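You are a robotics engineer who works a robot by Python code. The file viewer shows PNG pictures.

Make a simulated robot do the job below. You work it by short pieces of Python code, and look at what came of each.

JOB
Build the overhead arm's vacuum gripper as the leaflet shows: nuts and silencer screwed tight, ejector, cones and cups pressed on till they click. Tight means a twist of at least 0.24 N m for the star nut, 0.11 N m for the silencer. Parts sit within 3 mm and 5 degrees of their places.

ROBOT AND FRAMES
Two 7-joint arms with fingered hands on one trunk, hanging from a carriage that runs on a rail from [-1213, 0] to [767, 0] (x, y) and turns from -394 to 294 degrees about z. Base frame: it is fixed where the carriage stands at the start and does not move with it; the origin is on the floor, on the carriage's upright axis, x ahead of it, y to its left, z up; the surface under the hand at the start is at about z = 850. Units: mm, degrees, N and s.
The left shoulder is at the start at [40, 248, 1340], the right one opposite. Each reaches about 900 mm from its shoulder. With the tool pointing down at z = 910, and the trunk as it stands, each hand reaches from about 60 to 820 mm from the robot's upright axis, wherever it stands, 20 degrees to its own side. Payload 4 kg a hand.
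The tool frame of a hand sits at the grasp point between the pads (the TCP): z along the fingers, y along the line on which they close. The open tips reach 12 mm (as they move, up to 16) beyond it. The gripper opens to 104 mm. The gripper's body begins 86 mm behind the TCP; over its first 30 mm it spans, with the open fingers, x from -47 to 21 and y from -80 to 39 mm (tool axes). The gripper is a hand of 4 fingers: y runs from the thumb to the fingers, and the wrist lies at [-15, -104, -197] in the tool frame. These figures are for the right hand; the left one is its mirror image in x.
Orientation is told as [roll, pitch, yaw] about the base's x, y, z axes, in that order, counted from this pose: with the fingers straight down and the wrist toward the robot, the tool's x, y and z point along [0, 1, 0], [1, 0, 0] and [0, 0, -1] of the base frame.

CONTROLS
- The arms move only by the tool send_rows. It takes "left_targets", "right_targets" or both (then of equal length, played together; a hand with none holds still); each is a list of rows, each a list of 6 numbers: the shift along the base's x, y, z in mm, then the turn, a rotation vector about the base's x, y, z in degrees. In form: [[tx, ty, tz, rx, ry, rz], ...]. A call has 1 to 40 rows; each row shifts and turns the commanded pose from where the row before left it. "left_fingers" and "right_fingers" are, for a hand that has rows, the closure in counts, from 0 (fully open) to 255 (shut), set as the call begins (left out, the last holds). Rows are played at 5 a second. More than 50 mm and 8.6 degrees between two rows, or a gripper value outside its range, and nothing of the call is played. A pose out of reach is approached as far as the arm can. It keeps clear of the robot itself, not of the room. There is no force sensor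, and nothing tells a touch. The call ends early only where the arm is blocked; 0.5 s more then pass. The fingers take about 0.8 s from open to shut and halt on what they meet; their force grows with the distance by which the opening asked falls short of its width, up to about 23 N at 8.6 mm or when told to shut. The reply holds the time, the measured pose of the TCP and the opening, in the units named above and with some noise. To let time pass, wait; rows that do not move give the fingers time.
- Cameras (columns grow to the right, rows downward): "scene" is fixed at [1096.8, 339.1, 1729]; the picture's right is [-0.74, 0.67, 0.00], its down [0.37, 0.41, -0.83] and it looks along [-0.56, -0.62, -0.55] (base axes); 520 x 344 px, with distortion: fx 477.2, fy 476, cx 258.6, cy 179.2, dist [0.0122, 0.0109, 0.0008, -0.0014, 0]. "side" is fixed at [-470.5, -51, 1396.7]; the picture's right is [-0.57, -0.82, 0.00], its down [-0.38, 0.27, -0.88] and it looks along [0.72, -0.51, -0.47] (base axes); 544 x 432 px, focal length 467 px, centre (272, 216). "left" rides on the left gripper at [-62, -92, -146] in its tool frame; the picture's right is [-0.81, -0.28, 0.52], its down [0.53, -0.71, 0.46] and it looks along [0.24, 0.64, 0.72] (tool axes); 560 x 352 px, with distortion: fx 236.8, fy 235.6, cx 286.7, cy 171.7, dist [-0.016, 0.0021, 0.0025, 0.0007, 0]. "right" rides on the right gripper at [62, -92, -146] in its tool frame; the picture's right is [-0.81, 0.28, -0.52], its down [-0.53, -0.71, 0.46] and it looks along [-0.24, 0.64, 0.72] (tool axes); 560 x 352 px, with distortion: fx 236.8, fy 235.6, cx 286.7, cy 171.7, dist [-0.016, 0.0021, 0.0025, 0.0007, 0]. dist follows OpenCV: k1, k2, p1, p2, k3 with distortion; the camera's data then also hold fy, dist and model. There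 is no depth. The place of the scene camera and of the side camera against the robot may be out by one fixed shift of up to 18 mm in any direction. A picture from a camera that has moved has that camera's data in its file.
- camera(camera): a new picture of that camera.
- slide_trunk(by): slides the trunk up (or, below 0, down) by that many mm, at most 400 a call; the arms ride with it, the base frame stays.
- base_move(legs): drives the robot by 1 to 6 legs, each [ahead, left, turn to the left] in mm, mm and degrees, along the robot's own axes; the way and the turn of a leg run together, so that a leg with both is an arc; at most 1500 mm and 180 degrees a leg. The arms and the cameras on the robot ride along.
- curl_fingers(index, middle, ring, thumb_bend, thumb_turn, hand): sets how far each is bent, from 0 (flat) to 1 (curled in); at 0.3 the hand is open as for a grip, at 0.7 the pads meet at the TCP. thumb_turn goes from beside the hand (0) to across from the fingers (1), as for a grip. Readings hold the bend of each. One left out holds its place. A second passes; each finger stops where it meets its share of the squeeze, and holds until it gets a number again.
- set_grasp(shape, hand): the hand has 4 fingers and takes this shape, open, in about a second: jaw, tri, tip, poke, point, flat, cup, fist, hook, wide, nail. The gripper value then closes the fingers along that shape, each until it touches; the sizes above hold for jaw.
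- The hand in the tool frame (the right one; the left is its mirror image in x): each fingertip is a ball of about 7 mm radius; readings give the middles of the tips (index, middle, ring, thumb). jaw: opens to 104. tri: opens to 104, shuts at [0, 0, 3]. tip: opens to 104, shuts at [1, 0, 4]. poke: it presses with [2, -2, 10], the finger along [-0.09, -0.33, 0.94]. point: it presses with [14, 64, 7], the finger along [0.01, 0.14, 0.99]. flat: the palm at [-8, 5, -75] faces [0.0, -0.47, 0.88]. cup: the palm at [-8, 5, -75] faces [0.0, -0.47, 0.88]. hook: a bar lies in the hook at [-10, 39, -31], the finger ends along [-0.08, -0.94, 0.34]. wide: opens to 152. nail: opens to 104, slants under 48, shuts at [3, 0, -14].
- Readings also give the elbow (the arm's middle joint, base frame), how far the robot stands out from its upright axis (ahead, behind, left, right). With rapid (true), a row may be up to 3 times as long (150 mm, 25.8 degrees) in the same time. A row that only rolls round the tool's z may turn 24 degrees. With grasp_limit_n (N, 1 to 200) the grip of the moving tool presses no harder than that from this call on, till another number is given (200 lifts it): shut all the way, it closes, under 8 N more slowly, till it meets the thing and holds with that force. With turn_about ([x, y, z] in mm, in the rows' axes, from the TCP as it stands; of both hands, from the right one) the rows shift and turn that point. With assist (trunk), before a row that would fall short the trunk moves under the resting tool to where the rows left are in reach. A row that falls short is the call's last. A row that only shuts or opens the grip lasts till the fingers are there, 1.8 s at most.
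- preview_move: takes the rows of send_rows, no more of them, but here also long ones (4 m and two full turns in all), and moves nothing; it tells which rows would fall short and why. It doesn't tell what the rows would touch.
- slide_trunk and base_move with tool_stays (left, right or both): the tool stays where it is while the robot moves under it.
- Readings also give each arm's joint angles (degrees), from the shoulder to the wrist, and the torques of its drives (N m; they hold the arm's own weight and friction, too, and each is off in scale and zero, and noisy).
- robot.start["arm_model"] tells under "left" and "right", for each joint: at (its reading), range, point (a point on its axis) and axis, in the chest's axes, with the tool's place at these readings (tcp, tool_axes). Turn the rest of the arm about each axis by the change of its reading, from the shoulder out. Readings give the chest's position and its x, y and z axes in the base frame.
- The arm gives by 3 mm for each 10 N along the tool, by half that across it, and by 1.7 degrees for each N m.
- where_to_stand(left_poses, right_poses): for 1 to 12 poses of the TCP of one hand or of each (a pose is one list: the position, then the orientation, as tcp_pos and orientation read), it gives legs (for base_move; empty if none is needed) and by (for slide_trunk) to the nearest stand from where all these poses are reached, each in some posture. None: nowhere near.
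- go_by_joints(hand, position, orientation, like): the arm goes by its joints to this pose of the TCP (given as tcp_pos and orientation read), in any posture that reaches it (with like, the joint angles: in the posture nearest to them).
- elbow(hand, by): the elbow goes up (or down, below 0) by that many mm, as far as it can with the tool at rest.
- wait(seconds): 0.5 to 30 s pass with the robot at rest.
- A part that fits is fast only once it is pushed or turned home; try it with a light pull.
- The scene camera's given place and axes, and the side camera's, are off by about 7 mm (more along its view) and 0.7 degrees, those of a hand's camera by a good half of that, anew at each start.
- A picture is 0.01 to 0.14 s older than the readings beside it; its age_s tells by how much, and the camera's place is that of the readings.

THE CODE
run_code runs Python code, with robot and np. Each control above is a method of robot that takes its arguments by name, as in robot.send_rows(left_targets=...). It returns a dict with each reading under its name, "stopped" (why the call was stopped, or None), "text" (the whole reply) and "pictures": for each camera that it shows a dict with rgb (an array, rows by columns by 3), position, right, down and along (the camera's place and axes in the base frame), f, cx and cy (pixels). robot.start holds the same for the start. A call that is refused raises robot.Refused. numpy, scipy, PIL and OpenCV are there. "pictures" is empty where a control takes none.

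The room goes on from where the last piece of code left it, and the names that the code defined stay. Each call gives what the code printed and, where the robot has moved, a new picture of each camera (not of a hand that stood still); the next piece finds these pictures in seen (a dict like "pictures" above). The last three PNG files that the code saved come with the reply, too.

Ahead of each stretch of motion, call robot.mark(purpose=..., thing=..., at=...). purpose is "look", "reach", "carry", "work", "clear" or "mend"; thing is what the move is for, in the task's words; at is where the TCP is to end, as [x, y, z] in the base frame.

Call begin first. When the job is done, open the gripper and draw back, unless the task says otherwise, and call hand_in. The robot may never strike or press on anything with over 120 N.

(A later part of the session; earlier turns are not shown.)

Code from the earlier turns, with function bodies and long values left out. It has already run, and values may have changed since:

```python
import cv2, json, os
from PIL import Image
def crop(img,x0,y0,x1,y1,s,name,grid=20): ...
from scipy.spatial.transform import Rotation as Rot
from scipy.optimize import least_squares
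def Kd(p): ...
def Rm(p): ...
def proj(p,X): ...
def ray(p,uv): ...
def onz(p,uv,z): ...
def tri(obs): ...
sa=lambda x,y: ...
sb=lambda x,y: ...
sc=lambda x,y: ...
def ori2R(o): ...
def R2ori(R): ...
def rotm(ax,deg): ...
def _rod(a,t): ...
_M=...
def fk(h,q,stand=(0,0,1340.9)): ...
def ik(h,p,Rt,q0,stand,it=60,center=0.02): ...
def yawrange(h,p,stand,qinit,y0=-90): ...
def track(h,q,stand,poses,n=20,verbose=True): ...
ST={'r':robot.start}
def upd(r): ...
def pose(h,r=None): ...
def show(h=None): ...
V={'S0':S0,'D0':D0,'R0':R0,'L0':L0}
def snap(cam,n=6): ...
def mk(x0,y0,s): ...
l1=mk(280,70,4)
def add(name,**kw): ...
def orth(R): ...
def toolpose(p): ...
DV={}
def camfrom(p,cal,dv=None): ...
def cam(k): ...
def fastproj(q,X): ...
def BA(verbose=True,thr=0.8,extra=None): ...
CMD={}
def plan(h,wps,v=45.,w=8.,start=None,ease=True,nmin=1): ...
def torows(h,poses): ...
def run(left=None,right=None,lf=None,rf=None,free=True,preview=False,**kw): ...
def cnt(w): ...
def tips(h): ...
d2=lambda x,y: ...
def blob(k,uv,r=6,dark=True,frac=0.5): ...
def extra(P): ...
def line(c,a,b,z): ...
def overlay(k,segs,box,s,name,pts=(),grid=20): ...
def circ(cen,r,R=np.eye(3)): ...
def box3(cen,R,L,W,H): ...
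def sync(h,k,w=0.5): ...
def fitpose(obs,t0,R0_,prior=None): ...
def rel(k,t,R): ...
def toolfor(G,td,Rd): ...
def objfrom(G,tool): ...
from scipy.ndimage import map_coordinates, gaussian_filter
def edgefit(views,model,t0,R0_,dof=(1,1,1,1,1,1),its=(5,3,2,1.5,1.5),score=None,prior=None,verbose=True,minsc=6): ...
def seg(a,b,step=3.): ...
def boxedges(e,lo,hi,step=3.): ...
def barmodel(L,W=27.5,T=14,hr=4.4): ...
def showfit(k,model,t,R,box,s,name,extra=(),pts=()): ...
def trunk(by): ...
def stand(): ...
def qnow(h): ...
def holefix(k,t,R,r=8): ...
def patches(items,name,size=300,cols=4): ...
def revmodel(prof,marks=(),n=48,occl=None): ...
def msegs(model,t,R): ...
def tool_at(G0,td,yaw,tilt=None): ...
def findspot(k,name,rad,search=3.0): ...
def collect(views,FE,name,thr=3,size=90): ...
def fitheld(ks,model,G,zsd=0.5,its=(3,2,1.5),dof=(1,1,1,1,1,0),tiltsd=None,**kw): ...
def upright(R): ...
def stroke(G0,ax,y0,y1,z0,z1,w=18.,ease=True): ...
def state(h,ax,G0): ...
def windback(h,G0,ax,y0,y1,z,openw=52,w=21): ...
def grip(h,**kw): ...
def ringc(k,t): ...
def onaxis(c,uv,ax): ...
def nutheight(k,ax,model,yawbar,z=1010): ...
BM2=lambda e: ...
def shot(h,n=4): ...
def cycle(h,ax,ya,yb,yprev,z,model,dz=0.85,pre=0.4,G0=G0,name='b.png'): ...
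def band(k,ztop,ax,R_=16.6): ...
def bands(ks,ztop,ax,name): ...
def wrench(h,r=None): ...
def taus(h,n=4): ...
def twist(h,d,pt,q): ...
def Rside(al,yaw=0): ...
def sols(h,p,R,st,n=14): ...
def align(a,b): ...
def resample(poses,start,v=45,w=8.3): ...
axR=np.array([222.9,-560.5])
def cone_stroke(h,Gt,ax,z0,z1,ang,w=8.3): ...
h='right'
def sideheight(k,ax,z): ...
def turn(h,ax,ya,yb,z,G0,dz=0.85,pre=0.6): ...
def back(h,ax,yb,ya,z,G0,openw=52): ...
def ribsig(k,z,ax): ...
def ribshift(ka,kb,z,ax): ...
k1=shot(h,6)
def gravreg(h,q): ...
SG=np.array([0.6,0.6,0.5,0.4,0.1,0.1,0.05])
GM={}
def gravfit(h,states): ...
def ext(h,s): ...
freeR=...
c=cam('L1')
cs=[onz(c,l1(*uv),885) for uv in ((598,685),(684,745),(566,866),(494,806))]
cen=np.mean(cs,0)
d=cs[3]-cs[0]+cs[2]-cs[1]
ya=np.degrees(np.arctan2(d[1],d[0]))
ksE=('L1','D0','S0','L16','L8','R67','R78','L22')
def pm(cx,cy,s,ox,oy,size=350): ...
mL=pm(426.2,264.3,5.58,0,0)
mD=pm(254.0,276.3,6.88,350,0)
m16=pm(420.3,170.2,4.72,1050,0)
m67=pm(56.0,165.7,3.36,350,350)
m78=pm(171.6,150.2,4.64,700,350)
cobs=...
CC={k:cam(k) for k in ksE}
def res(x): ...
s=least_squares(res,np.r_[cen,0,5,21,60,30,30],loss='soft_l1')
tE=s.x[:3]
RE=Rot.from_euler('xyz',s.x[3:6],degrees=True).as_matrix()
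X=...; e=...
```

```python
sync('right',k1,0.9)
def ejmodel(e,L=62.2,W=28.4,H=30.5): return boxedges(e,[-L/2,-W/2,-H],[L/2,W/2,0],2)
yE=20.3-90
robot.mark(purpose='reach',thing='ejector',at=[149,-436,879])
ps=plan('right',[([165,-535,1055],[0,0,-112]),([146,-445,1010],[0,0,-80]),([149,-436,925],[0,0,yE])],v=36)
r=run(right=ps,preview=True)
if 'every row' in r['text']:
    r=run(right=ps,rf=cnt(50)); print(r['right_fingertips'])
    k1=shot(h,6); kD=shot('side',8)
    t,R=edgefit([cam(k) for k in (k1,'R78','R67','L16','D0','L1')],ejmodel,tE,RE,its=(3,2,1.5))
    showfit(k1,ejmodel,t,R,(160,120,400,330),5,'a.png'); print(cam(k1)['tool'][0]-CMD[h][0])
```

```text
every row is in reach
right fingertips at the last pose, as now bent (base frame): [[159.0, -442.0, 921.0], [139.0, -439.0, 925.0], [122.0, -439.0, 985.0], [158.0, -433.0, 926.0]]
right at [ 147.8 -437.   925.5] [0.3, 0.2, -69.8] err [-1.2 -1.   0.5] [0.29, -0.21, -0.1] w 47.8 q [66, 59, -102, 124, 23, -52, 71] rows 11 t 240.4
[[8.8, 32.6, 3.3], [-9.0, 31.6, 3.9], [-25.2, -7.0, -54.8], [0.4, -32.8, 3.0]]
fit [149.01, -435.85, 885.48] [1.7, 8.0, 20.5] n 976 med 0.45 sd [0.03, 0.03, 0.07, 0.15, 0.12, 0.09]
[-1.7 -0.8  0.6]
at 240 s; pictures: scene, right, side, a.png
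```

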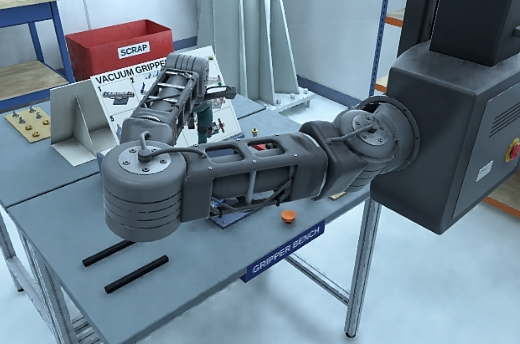

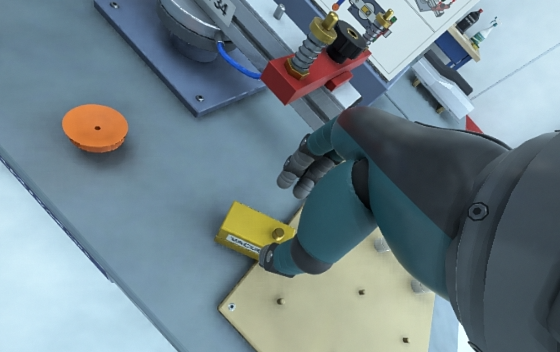

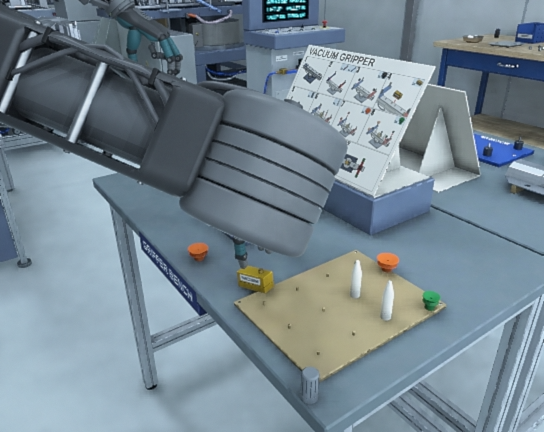

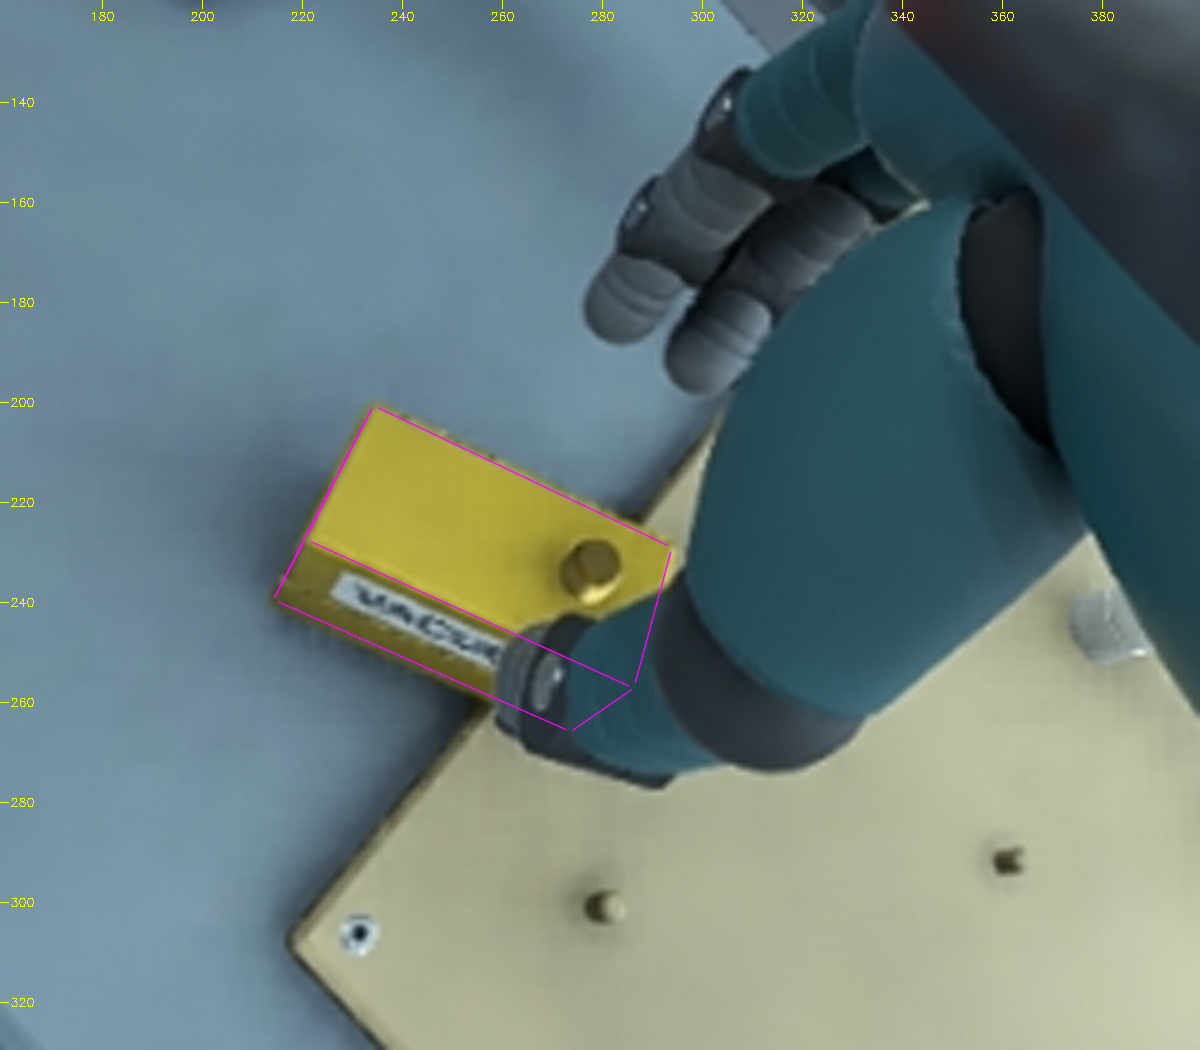

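```python
tE,RE=t.copy(),R.copy(); kE1=k1
sync(h,k1,0.9); Rg=ori2R([0,0,20.5-90]); g=tE+RE@[0,0,-10]+[0,0,4]+1.2*Rg[:,1]
r=run(right=plan(h,[(g,Rg)],v=16)); kE2=shot(h,6)
r=grip(h); print(r['right_fingertips']); k2=shot(h,4)
t,R=edgefit([cam(k2)],ejmodel,tE,RE,its=(3,2,1.5),dof=(1,1,0,1,1,1)); G=rel(k2,t,R); print(G[0])
robot.mark(purpose='carry',thing='ejector',at=[377.5,-560,992])
r=run(right=plan(h,[(g+[-2,6,45],None)],v=22)); print(r['right_fingertips']); k3=shot(h,6); kD=shot('side',8); kS=shot('scene',8); kL=shot('left',8)
t,R,G2=fitheld([k3],ejmodel,G,zsd=0.5,dof=(1,1,1,1,1,1))
patches([(k,t-[0,0,12],48,msegs(ejmodel,t,R)) for k in (k3,kD,kS,kL)],'b.png',size=400,cols=4)
```

```text
right at [ 148.6 -438.   878.6] [-0.4, -0.1, -69.4] err [ 0.6 -0.8 -1. ] [-0.23, 0.34, 0.1] w 47.8 q [60, 55, -103, 118, 16, -49, 73] rows 5 t 242.0
right at [ 148.3 -437.8  878.3] [-0.3, 0.0, -69.4] err [ 0.3 -0.6 -1.3] [-0.11, 0.28, 0.1] w 23.6 q [60, 56, -103, 118, 16, -49, 73] rows 1 t 243.3
[[9.2, 18.2, 4.1], [-8.6, 17.0, 5.1], [-24.7, -7.3, -57.3], [0.7, -21.6, 2.1]]
fit [149.83, -435.53, 885.48] [0.9, 8.6, 20.3] n 90 med 0.32 sd [0.07, 0.07, 0.39, 0.4, 0.32]
[ 1.9 -1.4 -6.7]
right at [ 146.3 -431.1  925.5] [-0.2, -0.1, -69.4] err [0.3 0.1 0.9] [-0.16, 0.15, 0.1] w 19.4 q [65, 59, -102, 125, 22, -53, 71] rows 4 t 244.5
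[[8.6, 17.0, 4.1], [-10.5, 16.8, 4.3], [-24.3, -5.0, -64.9], [0.7, -21.6, 2.1]]
fit [147.38, -428.84, 931.82] [-0.5, 10.0, 18.7] n 116 med 0.17 sd [0.06, 0.08, 0.07, 0.33, 0.2, 0.15]
in tool [ 1.9 -1.6 -6.7] axis deg [ 9.8 -0.2]
at 245 s; pictures: scene, right, side, b.png
```

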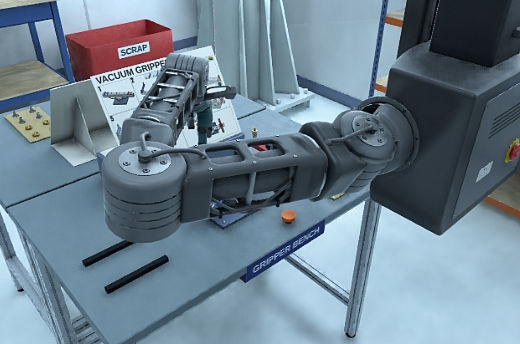

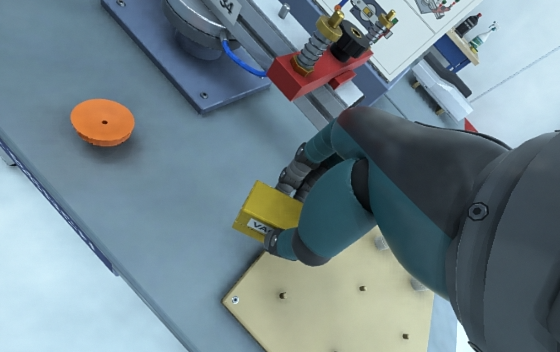

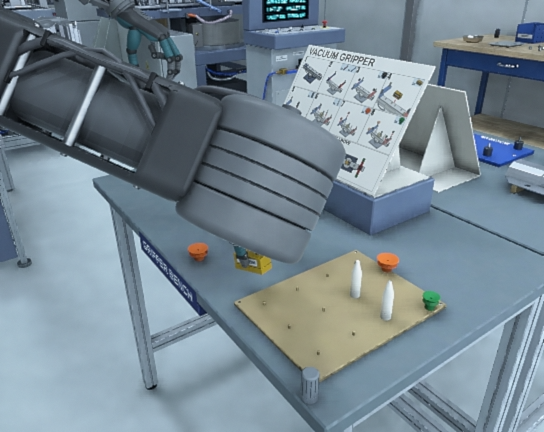

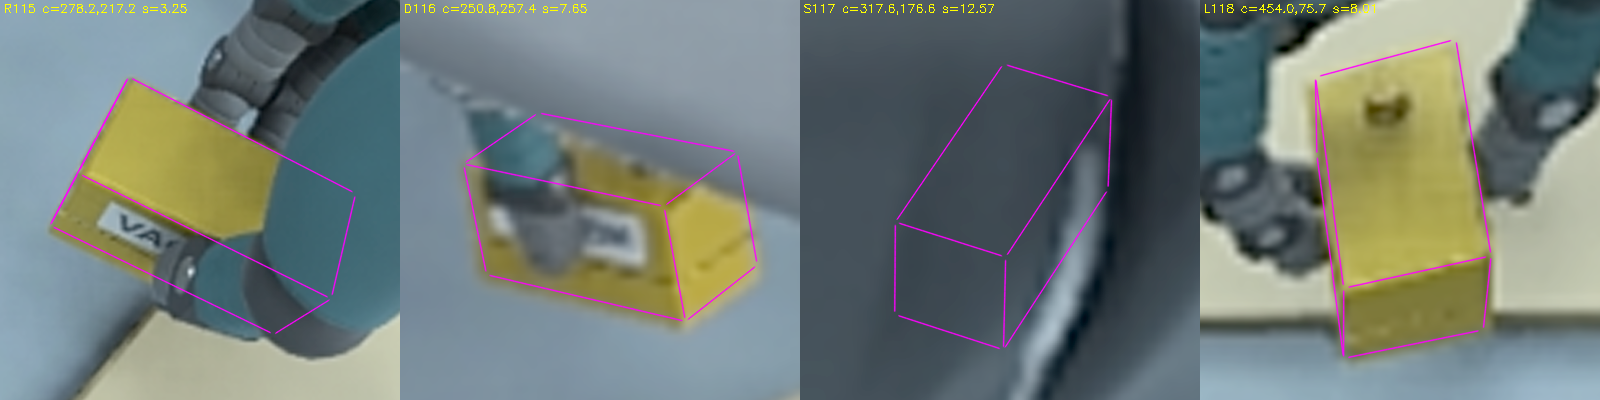

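```python
def edgedata(c,pls,rng,score=None,minsc=6,mask=None):
    "pls: world polylines -> (index list, found uv, normals)"
    im=c['rgb'].astype(float); im=im if score is None else score(im); im=im if im.ndim==3 else im[...,None]; out=[]
    for a,pl in enumerate(pls):
        uv=fastproj(c,pl); tg=np.gradient(uv,axis=0); nr=np.c_[-tg[:,1],tg[:,0]]/(np.linalg.norm(tg,axis=1)[:,None]+1e-9)
        s=np.arange(-rng-1,rng+1.01,0.25); q=uv[:,None]+s[None,:,None]*nr[:,None]
        prof=np.stack([map_coordinates(im[...,k],[q[...,1],q[...,0]],order=1,mode='nearest') for k in range(im.shape[2])],-1)
        gm=np.linalg.norm(prof[:,6:]-prof[:,:-6],axis=2); sm=s[3:-3]
        for i in range(len(uv)):
            if not(1<uv[i,0]<im.shape[1]-2 and 1<uv[i,1]<im.shape[0]-2): continue
            gi=gm[i]*np.exp(-0.5*(sm/(rng*1.5))**2); j=gi.argmax()
            if gm[i,j]<minsc or j==0 or j==len(sm)-1: continue
            lo,hi=max(0,j-4),min(len(sm),j+5); w=np.clip(gm[i,lo:hi]-0.6*gm[i,j],0,None)
            out.append((a,i,uv[i]+nr[i]*(w@sm[lo:hi])/w.sum(),nr[i]))
    return out
def scalefit(ks,model,t,R,sc0=(1,1,1),its=(2,1.5,1.5),score=None,dof=(1,1,1,1,1,1),sdof=(1,1,1),tie=False,shift=0.35):
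    cs=[cam(k) for k in ks]; sc=np.array(sc0,float); sh=np.zeros((len(cs),3)); m=np.array(list(dof)+list(sdof),bool)
    for rng in its:
        D=[]
        for c,s_ in zip(cs,sh):
            pls=model(R.T@(c['position']-t)); d=edgedata(c,[t+s_+(pl*sc)@R.T for pl in pls],rng,score)
            D.append([np.array([pls[a][i] for a,i,_,_ in d]),np.array([x[2] for x in d]),np.array([x[3] for x in d])])
        def un(y):
            x=np.zeros(9); x[m]=y[:m.sum()]
            if tie: x[7]=x[6]
            return t+x[:3],Rot.from_rotvec(np.radians(x[3:6])).as_matrix()@R,sc*(1+x[6:]/100),y[m.sum():].reshape(-1,3)
        def res(y):
            t_,R_,s_,sh_=un(y)
            return np.concatenate([((fastproj(c,t_+d_+(M*s_)@R_.T)-U)*N).sum(1) for c,(M,U,N),d_ in zip(cs,D,sh_) if len(M)]+[np.repeat(sh_.ravel()/shift*0.15,25)])
        o=least_squares(res,np.r_[np.zeros(m.sum()),sh.ravel()],loss='cauchy',f_scale=0.4); t,R,sc,sh=un(o.x)
    print('fit',t.round(2).tolist(),Rot.from_matrix(R).as_euler('xyz',degrees=True).round(1).tolist(),'scale',sc.round(3).tolist(),'med',np.median(np.abs(o.fun)).round(2),'shifts',np.abs(sh).max(1).round(1).tolist()); return t,R,sc
yel=lambda im:np.stack([im[...,0]-im[...,2],0.4*im[...,0]],-1)
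t_,R_,sc=scalefit([kE1,kE2,'R78','R67','R71','R82','L16','L19','L17','L1','D0','L10'],ejmodel,tE,RE,score=yel); print(sc*[62.2,28.4,30.5])
PIN=lambda r,hh=9.5,ch=1.0:revmodel([(r,-hh),(r,-ch),(r-ch,0)],n=24)
kk=('L8','L9','L10','L26','L44','L50','L52','L54','R101','R102','R103','R76')
tb,_,sb_=scalefit(kk,PIN(5.3),np.array([395.4,-560.4,978]),np.eye(3),dof=(1,1,1,0,0,0),sdof=(1,0,1),tie=True,score=yel)
ts,_,ss_=scalefit(kk,PIN(3.3),np.array([359.4,-560.4,978]),np.eye(3),dof=(1,1,1,0,0,0),sdof=(1,0,1),tie=True,score=yel)
```

```text
fit [149.56, -435.86, 885.74] [2.7, 7.9, 20.7] scale [1.018, 1.041, 1.008] med 0.11 shifts [0.6, 0.5, 0.7, 0.0, 1.1, 0.6, 0.4, 0.3, 0.3, 0.2, 0.4, 0.2]
[63.3 29.6 30.7]
fit [395.72, -560.32, 978.45] [0.0, 0.0, 0.0] scale [0.993, 0.993, 1.003] med 0.11 shifts [0.0, 0.6, 0.6, 0.6, 0.4, 1.6, 0.3, 0.5, 0.2, 1.4, 0.3, 0.0]
fit [359.66, -560.32, 978.35] [0.0, 0.0, 0.0] scale [1.003, 1.003, 0.991] med 0.12 shifts [0.1, 0.5, 0.6, 0.6, 0.3, 1.7, 0.3, 0.5, 0.2, 1.4, 0.2, 0.4]
at 245 s; pictures: none, as the robot has not moved
```

```python
kk=('L8','L9','L10','L16','L17','L19','L26','R101','R102','R103','R76','R107')
pR,_,s1=scalefit(kk,PIN(4,11,1.2),np.array([292.6,-560.4,979.8]),np.eye(3),dof=(1,1,1,0,0,0),sdof=(1,0,1),tie=True)
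kk=('L8','L9','L10','L23','L24','L25','L26','L44','L50','L52','R101')
pB,_,s2=scalefit(kk,PIN(4,11,1.2),np.array([462.6,-560.4,979.8]),np.eye(3),dof=(1,1,1,0,0,0),sdof=(1,0,1),tie=True)
EJ=lambda e:ejmodel(e,63.3,29.6,30.7)
t,R,G=fitheld([k3,kL],EJ,G2,zsd=1,dof=(1,1,1,1,1,1),score=yel)
sync(h,k3,0.7); Ec=np.array([377.7,-560.3,968.9+30.7])
ps=plan(h,[([140,-420,1020],[0,0,-72]),toolfor(G,[220,-440,1092],rotm([0,0,1],12)),toolfor(G,[330,-520,1085],rotm([0,0,1],3)),toolfor(G,Ec+[0,0,45],np.eye(3))],v=42)
r=run(right=ps,preview=True)
if 'every row' in r['text']:
    r=run(right=ps); print(r['right_fingertips']); k1=shot(h,6); kD=shot('side',8); kS=shot('scene',8); kL=shot('left',8)
    t,R,G2=fitheld([k1],EJ,G,zsd=0.5,dof=(1,1,1,1,1,1),score=yel)
    pins=lambda c:msegs(PIN(5.3),tb,np.eye(3))(c)+msegs(PIN(3.3),ts,np.eye(3))(c)+msegs(PIN(4,11,1.2),pB,np.eye(3))(c)+msegs(PIN(4,11,1.2),pR,np.eye(3))(c)
    patches([(k,t-[0,0,35],70,lambda c:msegs(EJ,t,R)(c)+pins(c)) for k in (k1,kD,kS,kL)],'b.png',size=600,cols=2)
```

```text
fit [293.0, -560.3, 980.52] [0.0, 0.0, 0.0] scale [0.952, 0.952, 1.079] med 0.14 shifts [0.2, 0.4, 0.4, 0.1, 0.3, 0.3, 0.4, 0.5, 1.2, 0.3, 0.6, 1.2]
fit [463.03, -560.07, 980.81] [0.0, 0.0, 0.0] scale [0.962, 0.962, 1.101] med 0.14 shifts [0.2, 0.5, 0.4, 0.3, 0.3, 0.3, 0.4, 0.4, 0.8, 0.4, 0.4]
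fit [146.82, -430.0, 930.54] [2.6, 10.1, 19.1] n 298 med 0.19 sd [0.06, 0.06, 0.11, 0.16, 0.15, 0.1]
in tool [ 1.  -0.7 -5.4] axis deg [9.8 2.9]
every row is in reach
right fingertips at the last pose, as now bent (base frame): [[387.0, -578.0, 1037.0], [369.0, -579.0, 1034.0], [342.0, -554.0, 1098.0], [378.0, -540.0, 1035.0]]
right at [ 378.3 -560.5 1039.4] [9.5, -3.0, -88.6] err [0.6 0.8 0.3] [-0.13, 0.38, -0.1] w 19.4 q [75, 17, -91, 95, 36, -71, 89] rows 12 t 247.5
[[8.6, 17.0, 4.1], [-8.9, 16.8, 3.8], [-24.8, -3.8, -65.3], [-1.6, -21.7, 2.5]]
fit [378.02, -558.78, 1044.68] [-0.7, 0.8, 0.5] n 121 med 0.17 sd [0.05, 0.09, 0.08, 0.27, 0.16, 0.15]
in tool [ 0.7 -0.9 -5.5] axis deg [10.3  2.4]
at 247 s; pictures: scene, right, side, b.png
```

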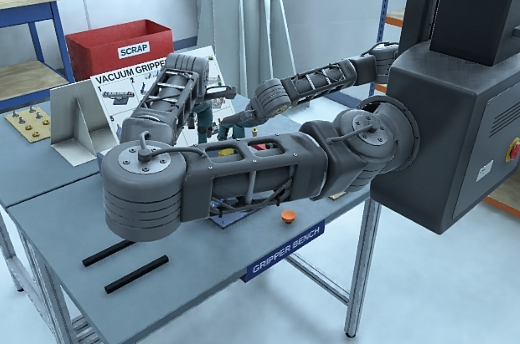

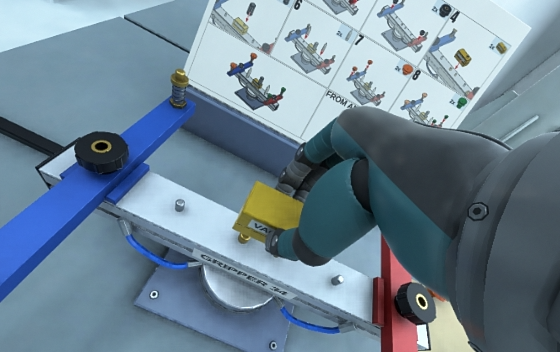

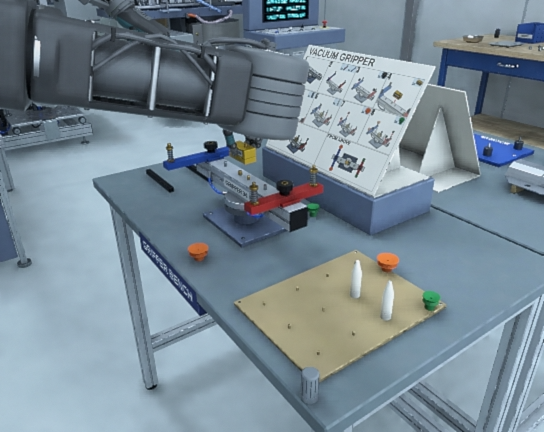

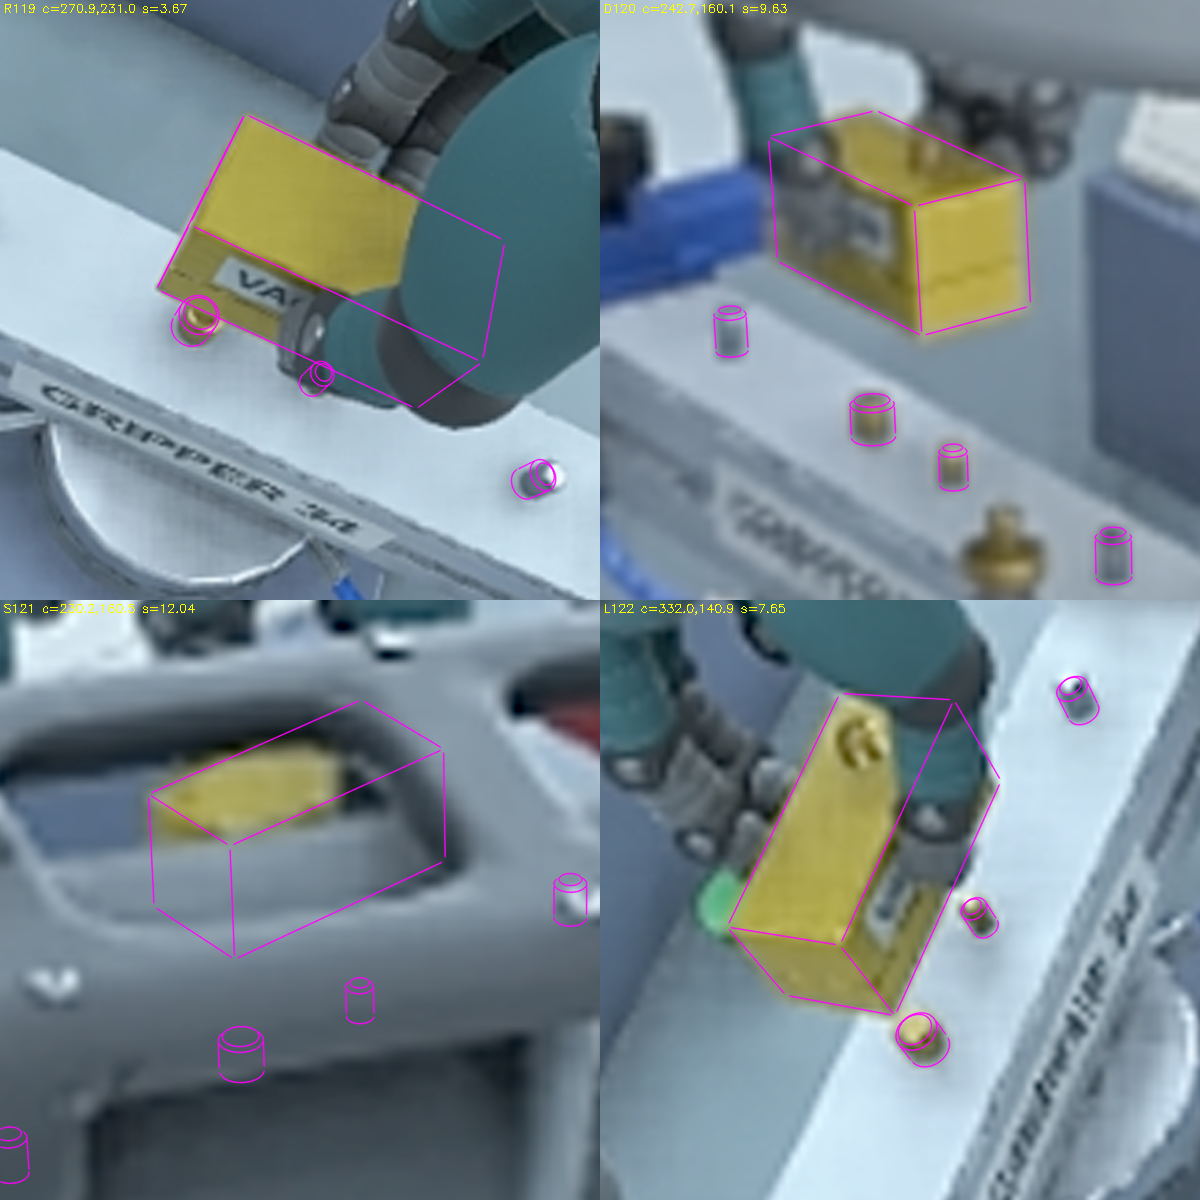

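```python
pB=np.array([463.0,-560.3,980.6]); pR=np.array([293.0,-560.3,980.6]); tb=np.array([395.8,-560.3,978.4]); ts=np.array([359.8,-560.3,978.4])
STAT={'pB':(PIN(3.85,11.8,1.2),pB),'pR':(PIN(3.85,11.8,1.2),pR),'tb':(PIN(5.28),tb),'ts':(PIN(3.3),ts)}
def statmodel(names):
    def model(e): return [pl+STAT[n][1] for n in names for pl in STAT[n][0](e-STAT[n][1])]
    return model
def localize(k,names,dof=(1,1,0,0,0,0),verbose=True):
    "shift the camera of picture k so that the named fixed things fall where they are seen"
    DV.pop(k,None); V[k].pop('shift',None); c=cam(k)
    t,_=edgefit([c],statmodel(names),np.zeros(3),np.eye(3),dof=dof,its=(2.5,1.5,1.2),verbose=False)
    V[k]['shift']=-t
    if verbose: print(k,'camera shift',(-t).round(2).tolist())
_cam0=cam if '_cam0' not in globals() else _cam0
def cam(k):
    q=_cam0(k); p=V[k] if isinstance(k,str) else k
    if 'shift' in p:
        q['position']=q['position']+p['shift']
        if 'tool' in q: q['tool']=(q['tool'][0]+p['shift'],q['tool'][1])
    return q
localize(k1,['pB','pR']); localize(kL,['pB','pR','tb','ts']); localize(kD,['pB','pR','tb','ts'],dof=(0,1,1,0,0,0))
t,R,G2=fitheld([k1,kL,kD],EJ,G,zsd=3,dof=(1,1,1,1,1,1),score=yel)
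print('bottom',t+R@[0,0,-30.7]-[377.8,-560.3,978.4]); print(cam(k1)['tool'][0]-CMD[h][0])
patches([(k,t-[0,0,35],70,lambda c:msegs(EJ,t,R)(c)+msegs(statmodel(STAT),np.zeros(3),np.eye(3))(c)) for k in (k1,kD,kL)],'b.png',size=500,cols=3)
kL0,kD0=kL,kD
```

```text
R119 camera shift [2.33, 0.76, -0.0]
L122 camera shift [0.88, 1.37, -0.0]
D120 camera shift [-0.0, -0.34, -1.05]
fit [380.22, -558.27, 1043.75] [-0.7, 0.7, 0.6] n 460 med 0.27 sd [0.05, 0.11, 0.12, 0.21, 0.14, 0.12]
in tool [ 0.4 -0.7 -4.6] axis deg [10.2  2.4]
bottom [ 2.   1.6 34.7]
[2.9 2.1 0.1]
at 247 s; pictures: b.png
```

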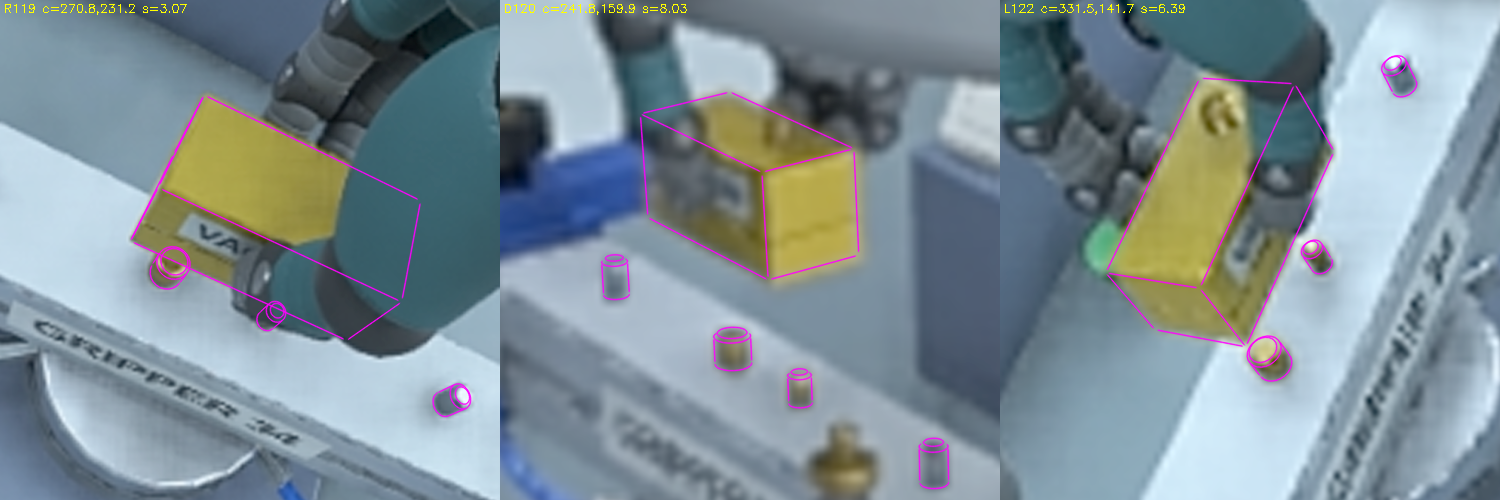

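```python
sync(h,k1,0.8); G=G2; Ec=np.array([377.8,-560.3,999.6])
r=run(right=plan(h,[toolfor(G,Ec+[0,0,12.5],np.eye(3))],v=12)); print(r['right_fingertips'],r['right_joint torques'])
def look3(names=('pB','pR')):
    k1=shot(h,6); kD=shot('side',10); kL=shot('left',8)
    localize(k1,names); V[kD]['shift']=V[kD0]['shift']; localize(kL,names); return k1,kD,kL
k1,kD,kL=look3()
t,R,G2=fitheld([k1,kL,kD],EJ,G,zsd=3,dof=(1,1,1,1,1,1),score=yel)
print('bottom',t+R@[0,0,-30.7]-[377.8,-560.3,978.4]); print(cam(k1)['tool'][0]-CMD[h][0])
patches([(k,t-[0,0,20],55,lambda c:msegs(EJ,t,R)(c)+msegs(statmodel(STAT),np.zeros(3),np.eye(3))(c)) for k in (k1,kD,kL)],'b.png',size=500,cols=3)
for kk in ([k1],[kL],[kD]): edgefit([cam(k) for k in kk],EJ,t,R,dof=(1,1,0,0,0,1) if kk!=[kD] else (0,1,1,0,0,0),score=yel,its=(2,1.5))
```

```text
right at [ 375.9 -562.7 1007.1] [10.7, -2.6, -89.1] err [-2.3 -1.5 -0.5] [-0.23, -0.46, 0.15] w 19.4 q [73, 17, -93, 93, 34, -68, 91] rows 5 t 248.8
[[8.6, 17.0, 4.1], [-8.9, 16.8, 3.8], [-24.8, -3.8, -65.3], [-1.6, -21.7, 2.5]] [16.11, 0.67, 8.99, 2.62, -0.59, 0.48, 0.03]
R123 camera shift [2.23, -0.08, -0.0]
L125 camera shift [0.7, 1.23, -0.0]
fit [377.8, -560.53, 1011.78] [-1.6, -0.6, -0.2] n 449 med 0.24 sd [0.05, 0.12, 0.14, 0.24, 0.15, 0.12]
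in tool [ 0.5 -1.7 -5. ] axis deg [10.1  0.9]
bottom [ 0.3 -1.1  2.7]
[ 0.1 -1.3 -0.7]
fit [377.84, -561.61, 1011.78] [-1.6, -0.6, 0.1] n 121 med 0.22 sd [0.04, 0.07, 0.14]
fit [377.41, -560.43, 1011.78] [-1.6, -0.6, 0.6] n 164 med 0.19 sd [0.11, 0.09, 0.25]
fit [377.8, -560.52, 1011.28] [-1.6, -0.6, -0.2] n 171 med 0.25 sd [0.16, 0.17]
at 249 s; pictures: scene, right, side, b.png
```

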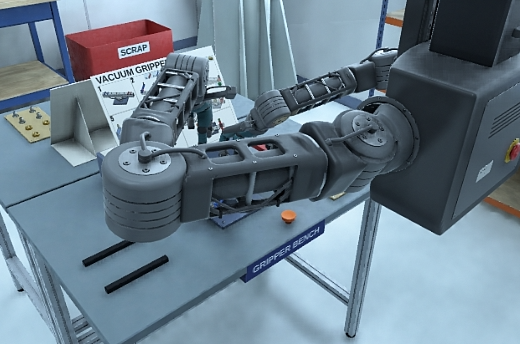

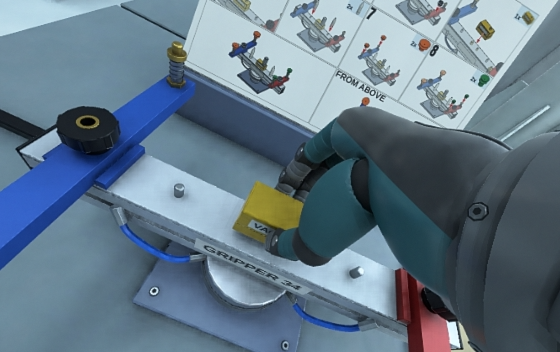

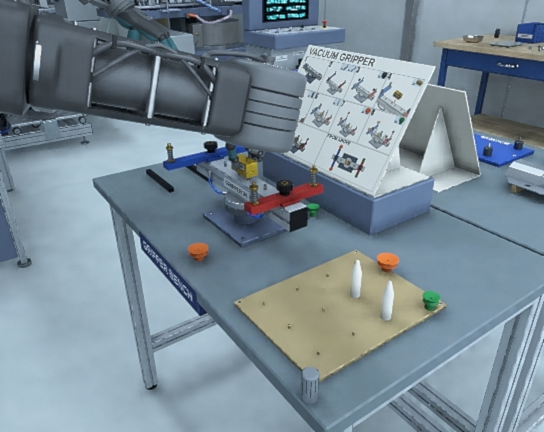

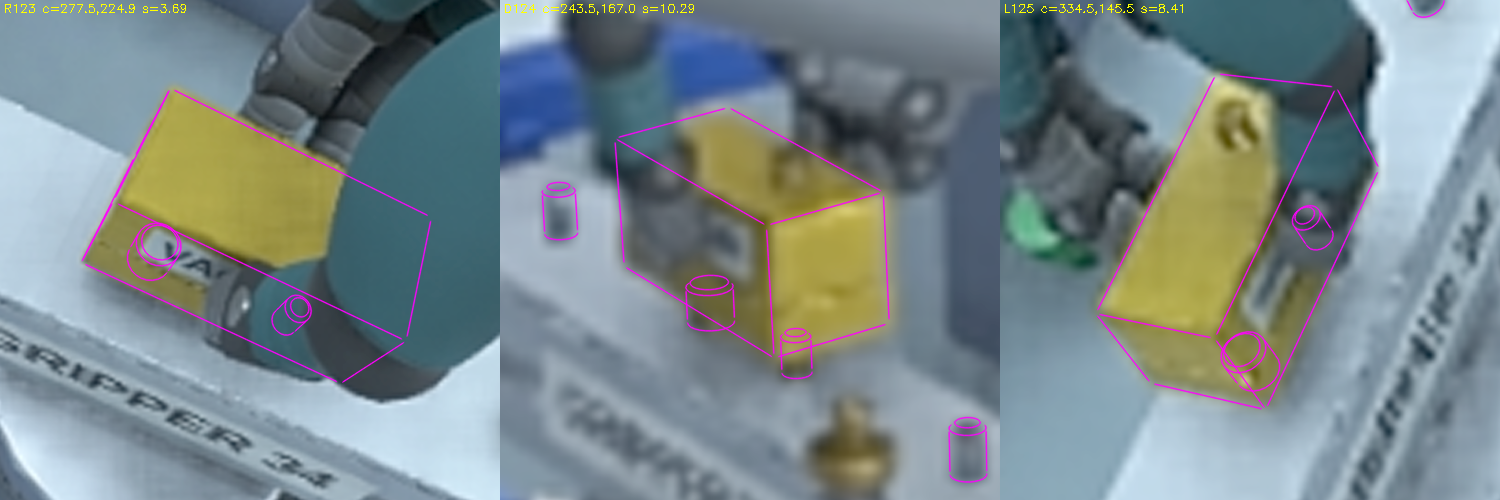

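```python
def fext(h,pt,verbose=True):
    s=ST['r']; d=ext(h,s); p,R,pts,axs=fk(h,s[h+'_joint angles'],stand()); A=np.hstack([np.cross(axs,(np.array(pt)-pts)/1000),axs])
    sg=np.array([0.8,0.8,0.6,0.6,0.12,0.12,0.05]); pr=np.array([50,50,50,0.15,0.15,1.0]); w=np.linalg.solve(A.T@(A/sg[:,None]**2)+np.diag(1/pr**2),A.T@(d/sg**2))
    if verbose: print('  hand pushes with',w[:3].round(1),'twist',w[5].round(2))
    return w
def nudge(h,d,rv=(0,0,0),about=None,start=None):
    p,R=start or CMD[h]; Q_=Rot.from_rotvec(np.radians(rv)).as_matrix(); a=p if about is None else np.array(about)
    return (a+Q_@(p-a)+np.array(d),Q_@R)
robot.mark(purpose='work',thing='ejector',at=[376,-561,995])
fext(h,Ec); bot=t+R@[0,0,-30.7]
a=nudge(h,[-0.1,1.2,-0.5],(1.2,0.4,0),about=bot)
r=run(right=[a,a]+[(a[0]+[0,0,-d],a[1]) for d in (2,4.5,7)]); fext(h,Ec); print(r['right_fingertips'])
k1,kD,kL=look3()
t,R,G2=fitheld([k1,kL,kD],EJ,G2,zsd=3,dof=(1,1,1,1,1,1),score=yel)
print('bottom',t+R@[0,0,-30.7]-[377.8,-560.3,978.4]); print(cam(k1)['tool'][0]-CMD[h][0])
patches([(k,t-[0,0,20],55,lambda c:msegs(EJ,t,R)(c)) for k in (k1,kD,kL)],'b.png',size=500,cols=3)
```

```text
hand pushes with [ 0.3 -0.3  1. ] twist 0.01
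right at [ 377.3 -561.8  999. ] [10.2, -1.2, -89.1] err [-1.  -1.3 -1.1] [-0.04, -0.34, 0.12] w 19.4 q [73, 17, -93, 92, 35, -68, 90] rows 5 t 250.1
  hand pushes with [0.5 0.  1. ] twist -0.03
[[8.6, 17.0, 4.1], [-8.9, 16.8, 3.8], [-24.8, -3.8, -65.3], [-1.6, -21.7, 2.5]]
R126 camera shift [1.2, 0.17, -0.0]
L128 camera shift [0.62, 1.17, -0.0]
fit [377.36, -560.6, 1005.12] [1.1, 0.1, -0.4] n 454 med 0.23 sd [0.05, 0.1, 0.13, 0.19, 0.16, 0.13]
in tool [ 0.6 -1.4 -5.6] axis deg [10.3  2.2]
bottom [-0.5  0.3 -4. ]
[-0.6 -1.6 -0.5]
at 250 s; pictures: scene, right, side, b.png
```

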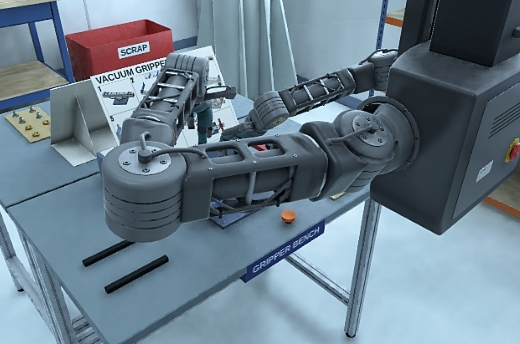

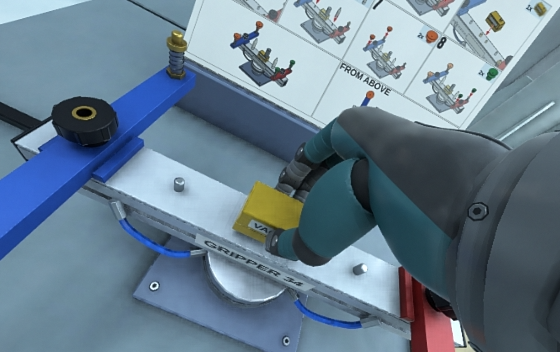

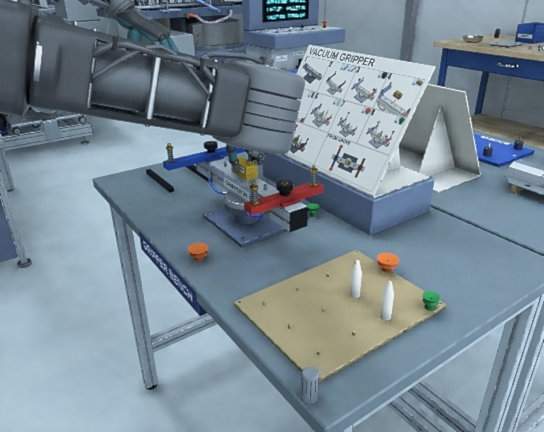

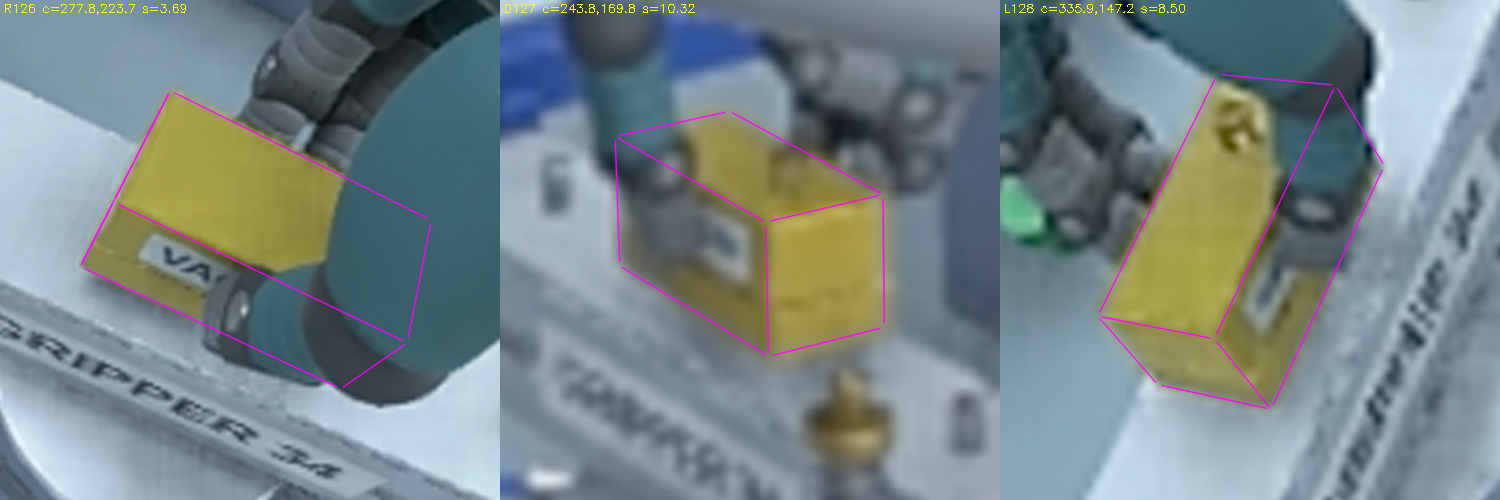

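```python
def press(h,steps,pt,fmax=30,after=None):
    for d in steps:
        p,Rc=CMD[h]; n=2 if abs(d)>2 else 1
        run(**{h:[(p+[0,0,-d*(i+1)/n],Rc) for i in range(n)]}); w=fext(h,pt); print('  tips',ST['r'][h+'_fingertips'])
        if after: after()
        if -w[2]>fmax: break
def ejh():
    kL=shot('left',5); V[kL]['shift']=np.array([0.65,1.2,0]); kD=shot('side',6); V[kD]['shift']=V[kD0]['shift']
    global t,R
    t,R=edgefit([cam(kL),cam(kD)],EJ,t,R,dof=(0,0,1,0,1,0),score=yel,its=(2.5,1.5))
ejh()
press(h,[3.5,3,3,3],Ec,fmax=25,after=ejh)
```

```text
fit [377.36, -560.6, 1004.84] [1.1, 0.7, -0.4] n 334 med 0.24 sd [0.09, 0.22]
right at [ 377.6 -562.   997.4] [10.2, -1.2, -89.1] err [-0.7 -1.5  0.8] [-0.04, -0.34, 0.12] w 19.4 q [72, 17, -93, 91, 35, -68, 90] rows 2 t 250.8
  hand pushes with [ 0.6 -0.4  0.3] twist -0.01
  tips [[8.6, 17.0, 4.1], [-8.9, 16.8, 3.8], [-24.8, -3.8, -65.3], [-1.6, -21.7, 2.5]]
fit [377.36, -560.6, 1001.75] [1.1, 0.5, -0.4] n 330 med 0.18 sd [0.08, 0.2]
right at [ 376.6 -562.7  995.4] [10.1, -1.3, -88.9] err [-1.7 -2.2  1.8] [-0.14, -0.24, 0.32] w 19.4 q [72, 16, -93, 91, 35, -68, 90] rows 2 t 251.5
  hand pushes with [ 1.2 -1.9 -3.6] twist -0.01
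  tips [[8.6, 17.0, 4.1], [-8.9, 16.8, 3.8], [-24.8, -3.8, -65.3], [-1.6, -21.7, 2.5]]
fit [377.36, -560.6, 1000.7] [1.1, 1.3, -0.4] n 333 med 0.21 sd [0.08, 0.22]
right at [ 376.7 -562.6  994.6] [10.1, -1.4, -88.9] err [-1.6 -2.1  4. ] [-0.24, -0.24, 0.32] w 19.3 q [72, 16, -93, 91, 34, -67, 90] rows 2 t 252.0
  hand pushes with [ 1.1 -2.  -6.5] twist -0.02
  tips [[8.6, 17.0, 4.1], [-7.4, 17.3, 3.7], [-24.8, -3.8, -65.3], [0.1, -22.5, 1.9]]
fit [377.36, -560.6, 999.66] [1.1, 1.4, -0.4] n 327 med 0.29 sd [0.09, 0.25]
right at [ 376.7 -562.9  994.2] [10.4, -1.5, -89.1] err [-1.6 -2.4  6.6] [-0.34, -0.54, 0.13] w 19.3 q [72, 17, -93, 91, 34, -67, 90] rows 2 t 252.5
  hand pushes with [  0.9  -3.8 -10.8] twist 0.05
  tips [[8.6, 17.0, 4.1], [-7.4, 17.3, 3.7], [-24.8, -3.8, -65.3], [0.1, -22.5, 1.9]]
fit [377.36, -560.6, 999.63] [1.1, 1.0, -0.4] n 328 med 0.29 sd [0.09, 0.25]
at 253 s; pictures: scene, right, side
```

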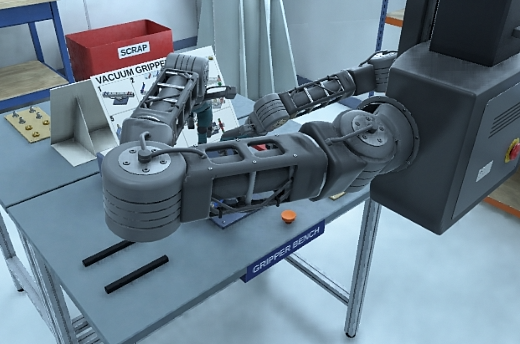

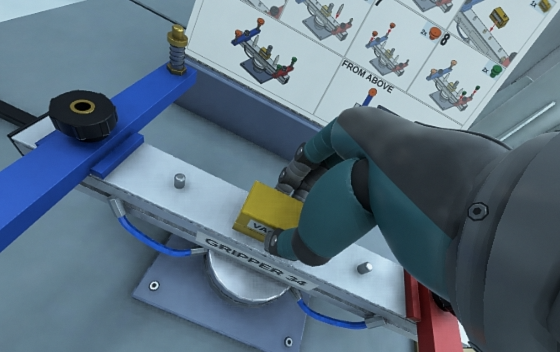

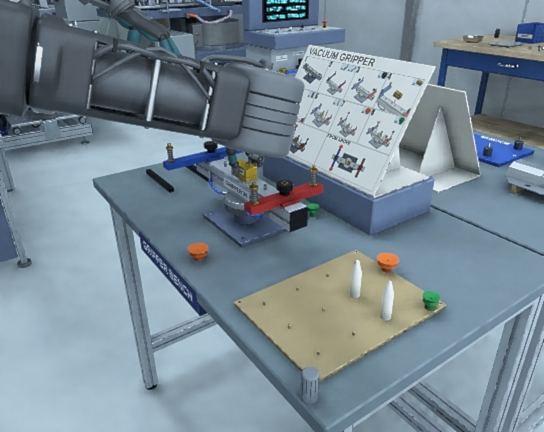

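```python
press(h,[6],Ec,after=ejh)
p,Rc=CMD[h]
run(right=[(p+[0,0,d],Rc) for d in (5,10,14,17,18)]); fext(h,Ec); ejh()
```

```text
right at [ 378.2 -563.7  992.8] [10.4, -1.5, -88.9] err [-0.1 -3.2 11.2] [-0.34, -0.54, 0.33] w 20.0 q [72, 16, -93, 91, 34, -67, 90] rows 2 t 253.3
  hand pushes with [  3.5  -5.7 -20. ] twist 0.1
  tips [[7.6, 16.3, 3.4], [-7.6, 16.5, 2.8], [-24.8, -3.8, -65.3], [0.5, -22.5, 2.8]]
fit [377.36, -560.6, 999.24] [1.1, 1.0, -0.4] n 321 med 0.32 sd [0.1, 0.26]
right at [ 377.  -561.6  995.1] [10.0, -1.1, -89.2] err [-1.3 -1.1 -4.5] [0.06, -0.14, 0.02] w 19.2 q [73, 16, -94, 91, 35, -68, 90] rows 5 t 254.6
  hand pushes with [-2.2  3.2  8.4] twist -0.1
fit [377.36, -560.6, 999.27] [1.1, 0.9, -0.4] n 340 med 0.31 sd [0.09, 0.25]
at 255 s; pictures: scene, side
```

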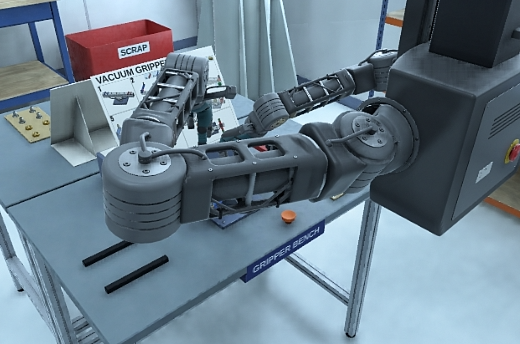

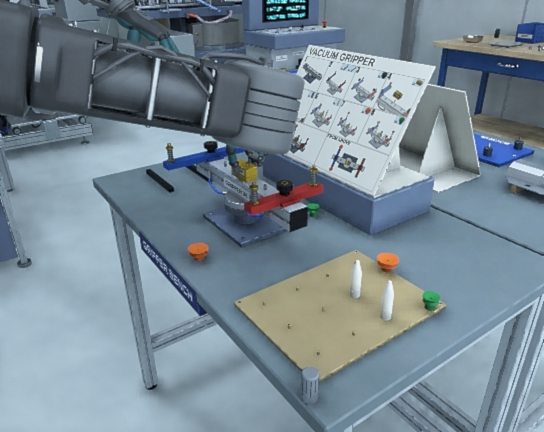

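```python
import inspect
kD=shot('side',10); kS=shot('scene',10); print(kD,kS)
Image.fromarray(cv2.resize(V[kD]['rgb'],None,fx=2,fy=2,interpolation=cv2.INTER_CUBIC)).save('a.png')
Image.fromarray(cv2.resize(V[kS]['rgb'],None,fx=2,fy=2,interpolation=cv2.INTER_CUBIC)).save('b.png')
Xs=np.array([-114.2,-356.3,875])
it=[]
for k in V:
    c=cam(k); d=(Xs-c['position'])@c['along']
    if d>30:
        uv=proj(c,Xs)[0]
        if 5<uv[0]<c['rgb'].shape[1]-5 and 5<uv[1]<c['rgb'].shape[0]-5: it.append((d/c['f'],k))
it.sort(); print([(round(a,2),k) for a,k in it[:40]])
```

```text
D143 S144
[(np.float64(0.9), 'L21'), (np.float64(0.97), 'R2'), (np.float64(1.02), 'L20'), (np.float64(1.05), 'L22'), (np.float64(1.37), 'R60'), (np.float64(1.37), 'R1'), (np.float64(1.39), 'D130'), (np.float64(1.39), 'D132'), (np.float64(1.39), 'D134'), (np.float64(1.39), 'D136'), (np.float64(1.39), 'D138'), (np.float64(1.39), 'D140'), (np.float64(1.39), 'D142'), (np.float64(1.39), 'D120'), (np.float64(1.39), 'D124'), (np.float64(1.39), 'D127'), (np.float64(1.4), 'D0'), (np.float64(1.4), 'D1'), (np.float64(1.4), 'D10'), (np.float64(1.4), 'D11'), (np.float64(1.4), 'D12'), (np.float64(1.4), 'D13'), (np.float64(1.4), 'D14'), (np.float64(1.4), 'D3'), (np.float64(1.4), 'D37'), (np.float64(1.4), 'D4'), (np.float64(1.4), 'D41'), (np.float64(1.4), 'D5'), (np.float64(1.4), 'D6'), (np.float64(1.4), 'D7'), (np.float64(1.4), 'D8'), (np.float64(1.4), 'D9'), (np.float64(1.4), 'D108'), (np.float64(1.4), 'D112'), (np.float64(1.4), 'D116'), (np.float64(1.4), 'D143'), (np.float64(1.4), 'D15'), (np.float64(1.4), 'D16'), (np.float64(1.4), 'D17'), (np.float64(1.4), 'D18')]
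at 255 s; pictures: a.png, b.png
```

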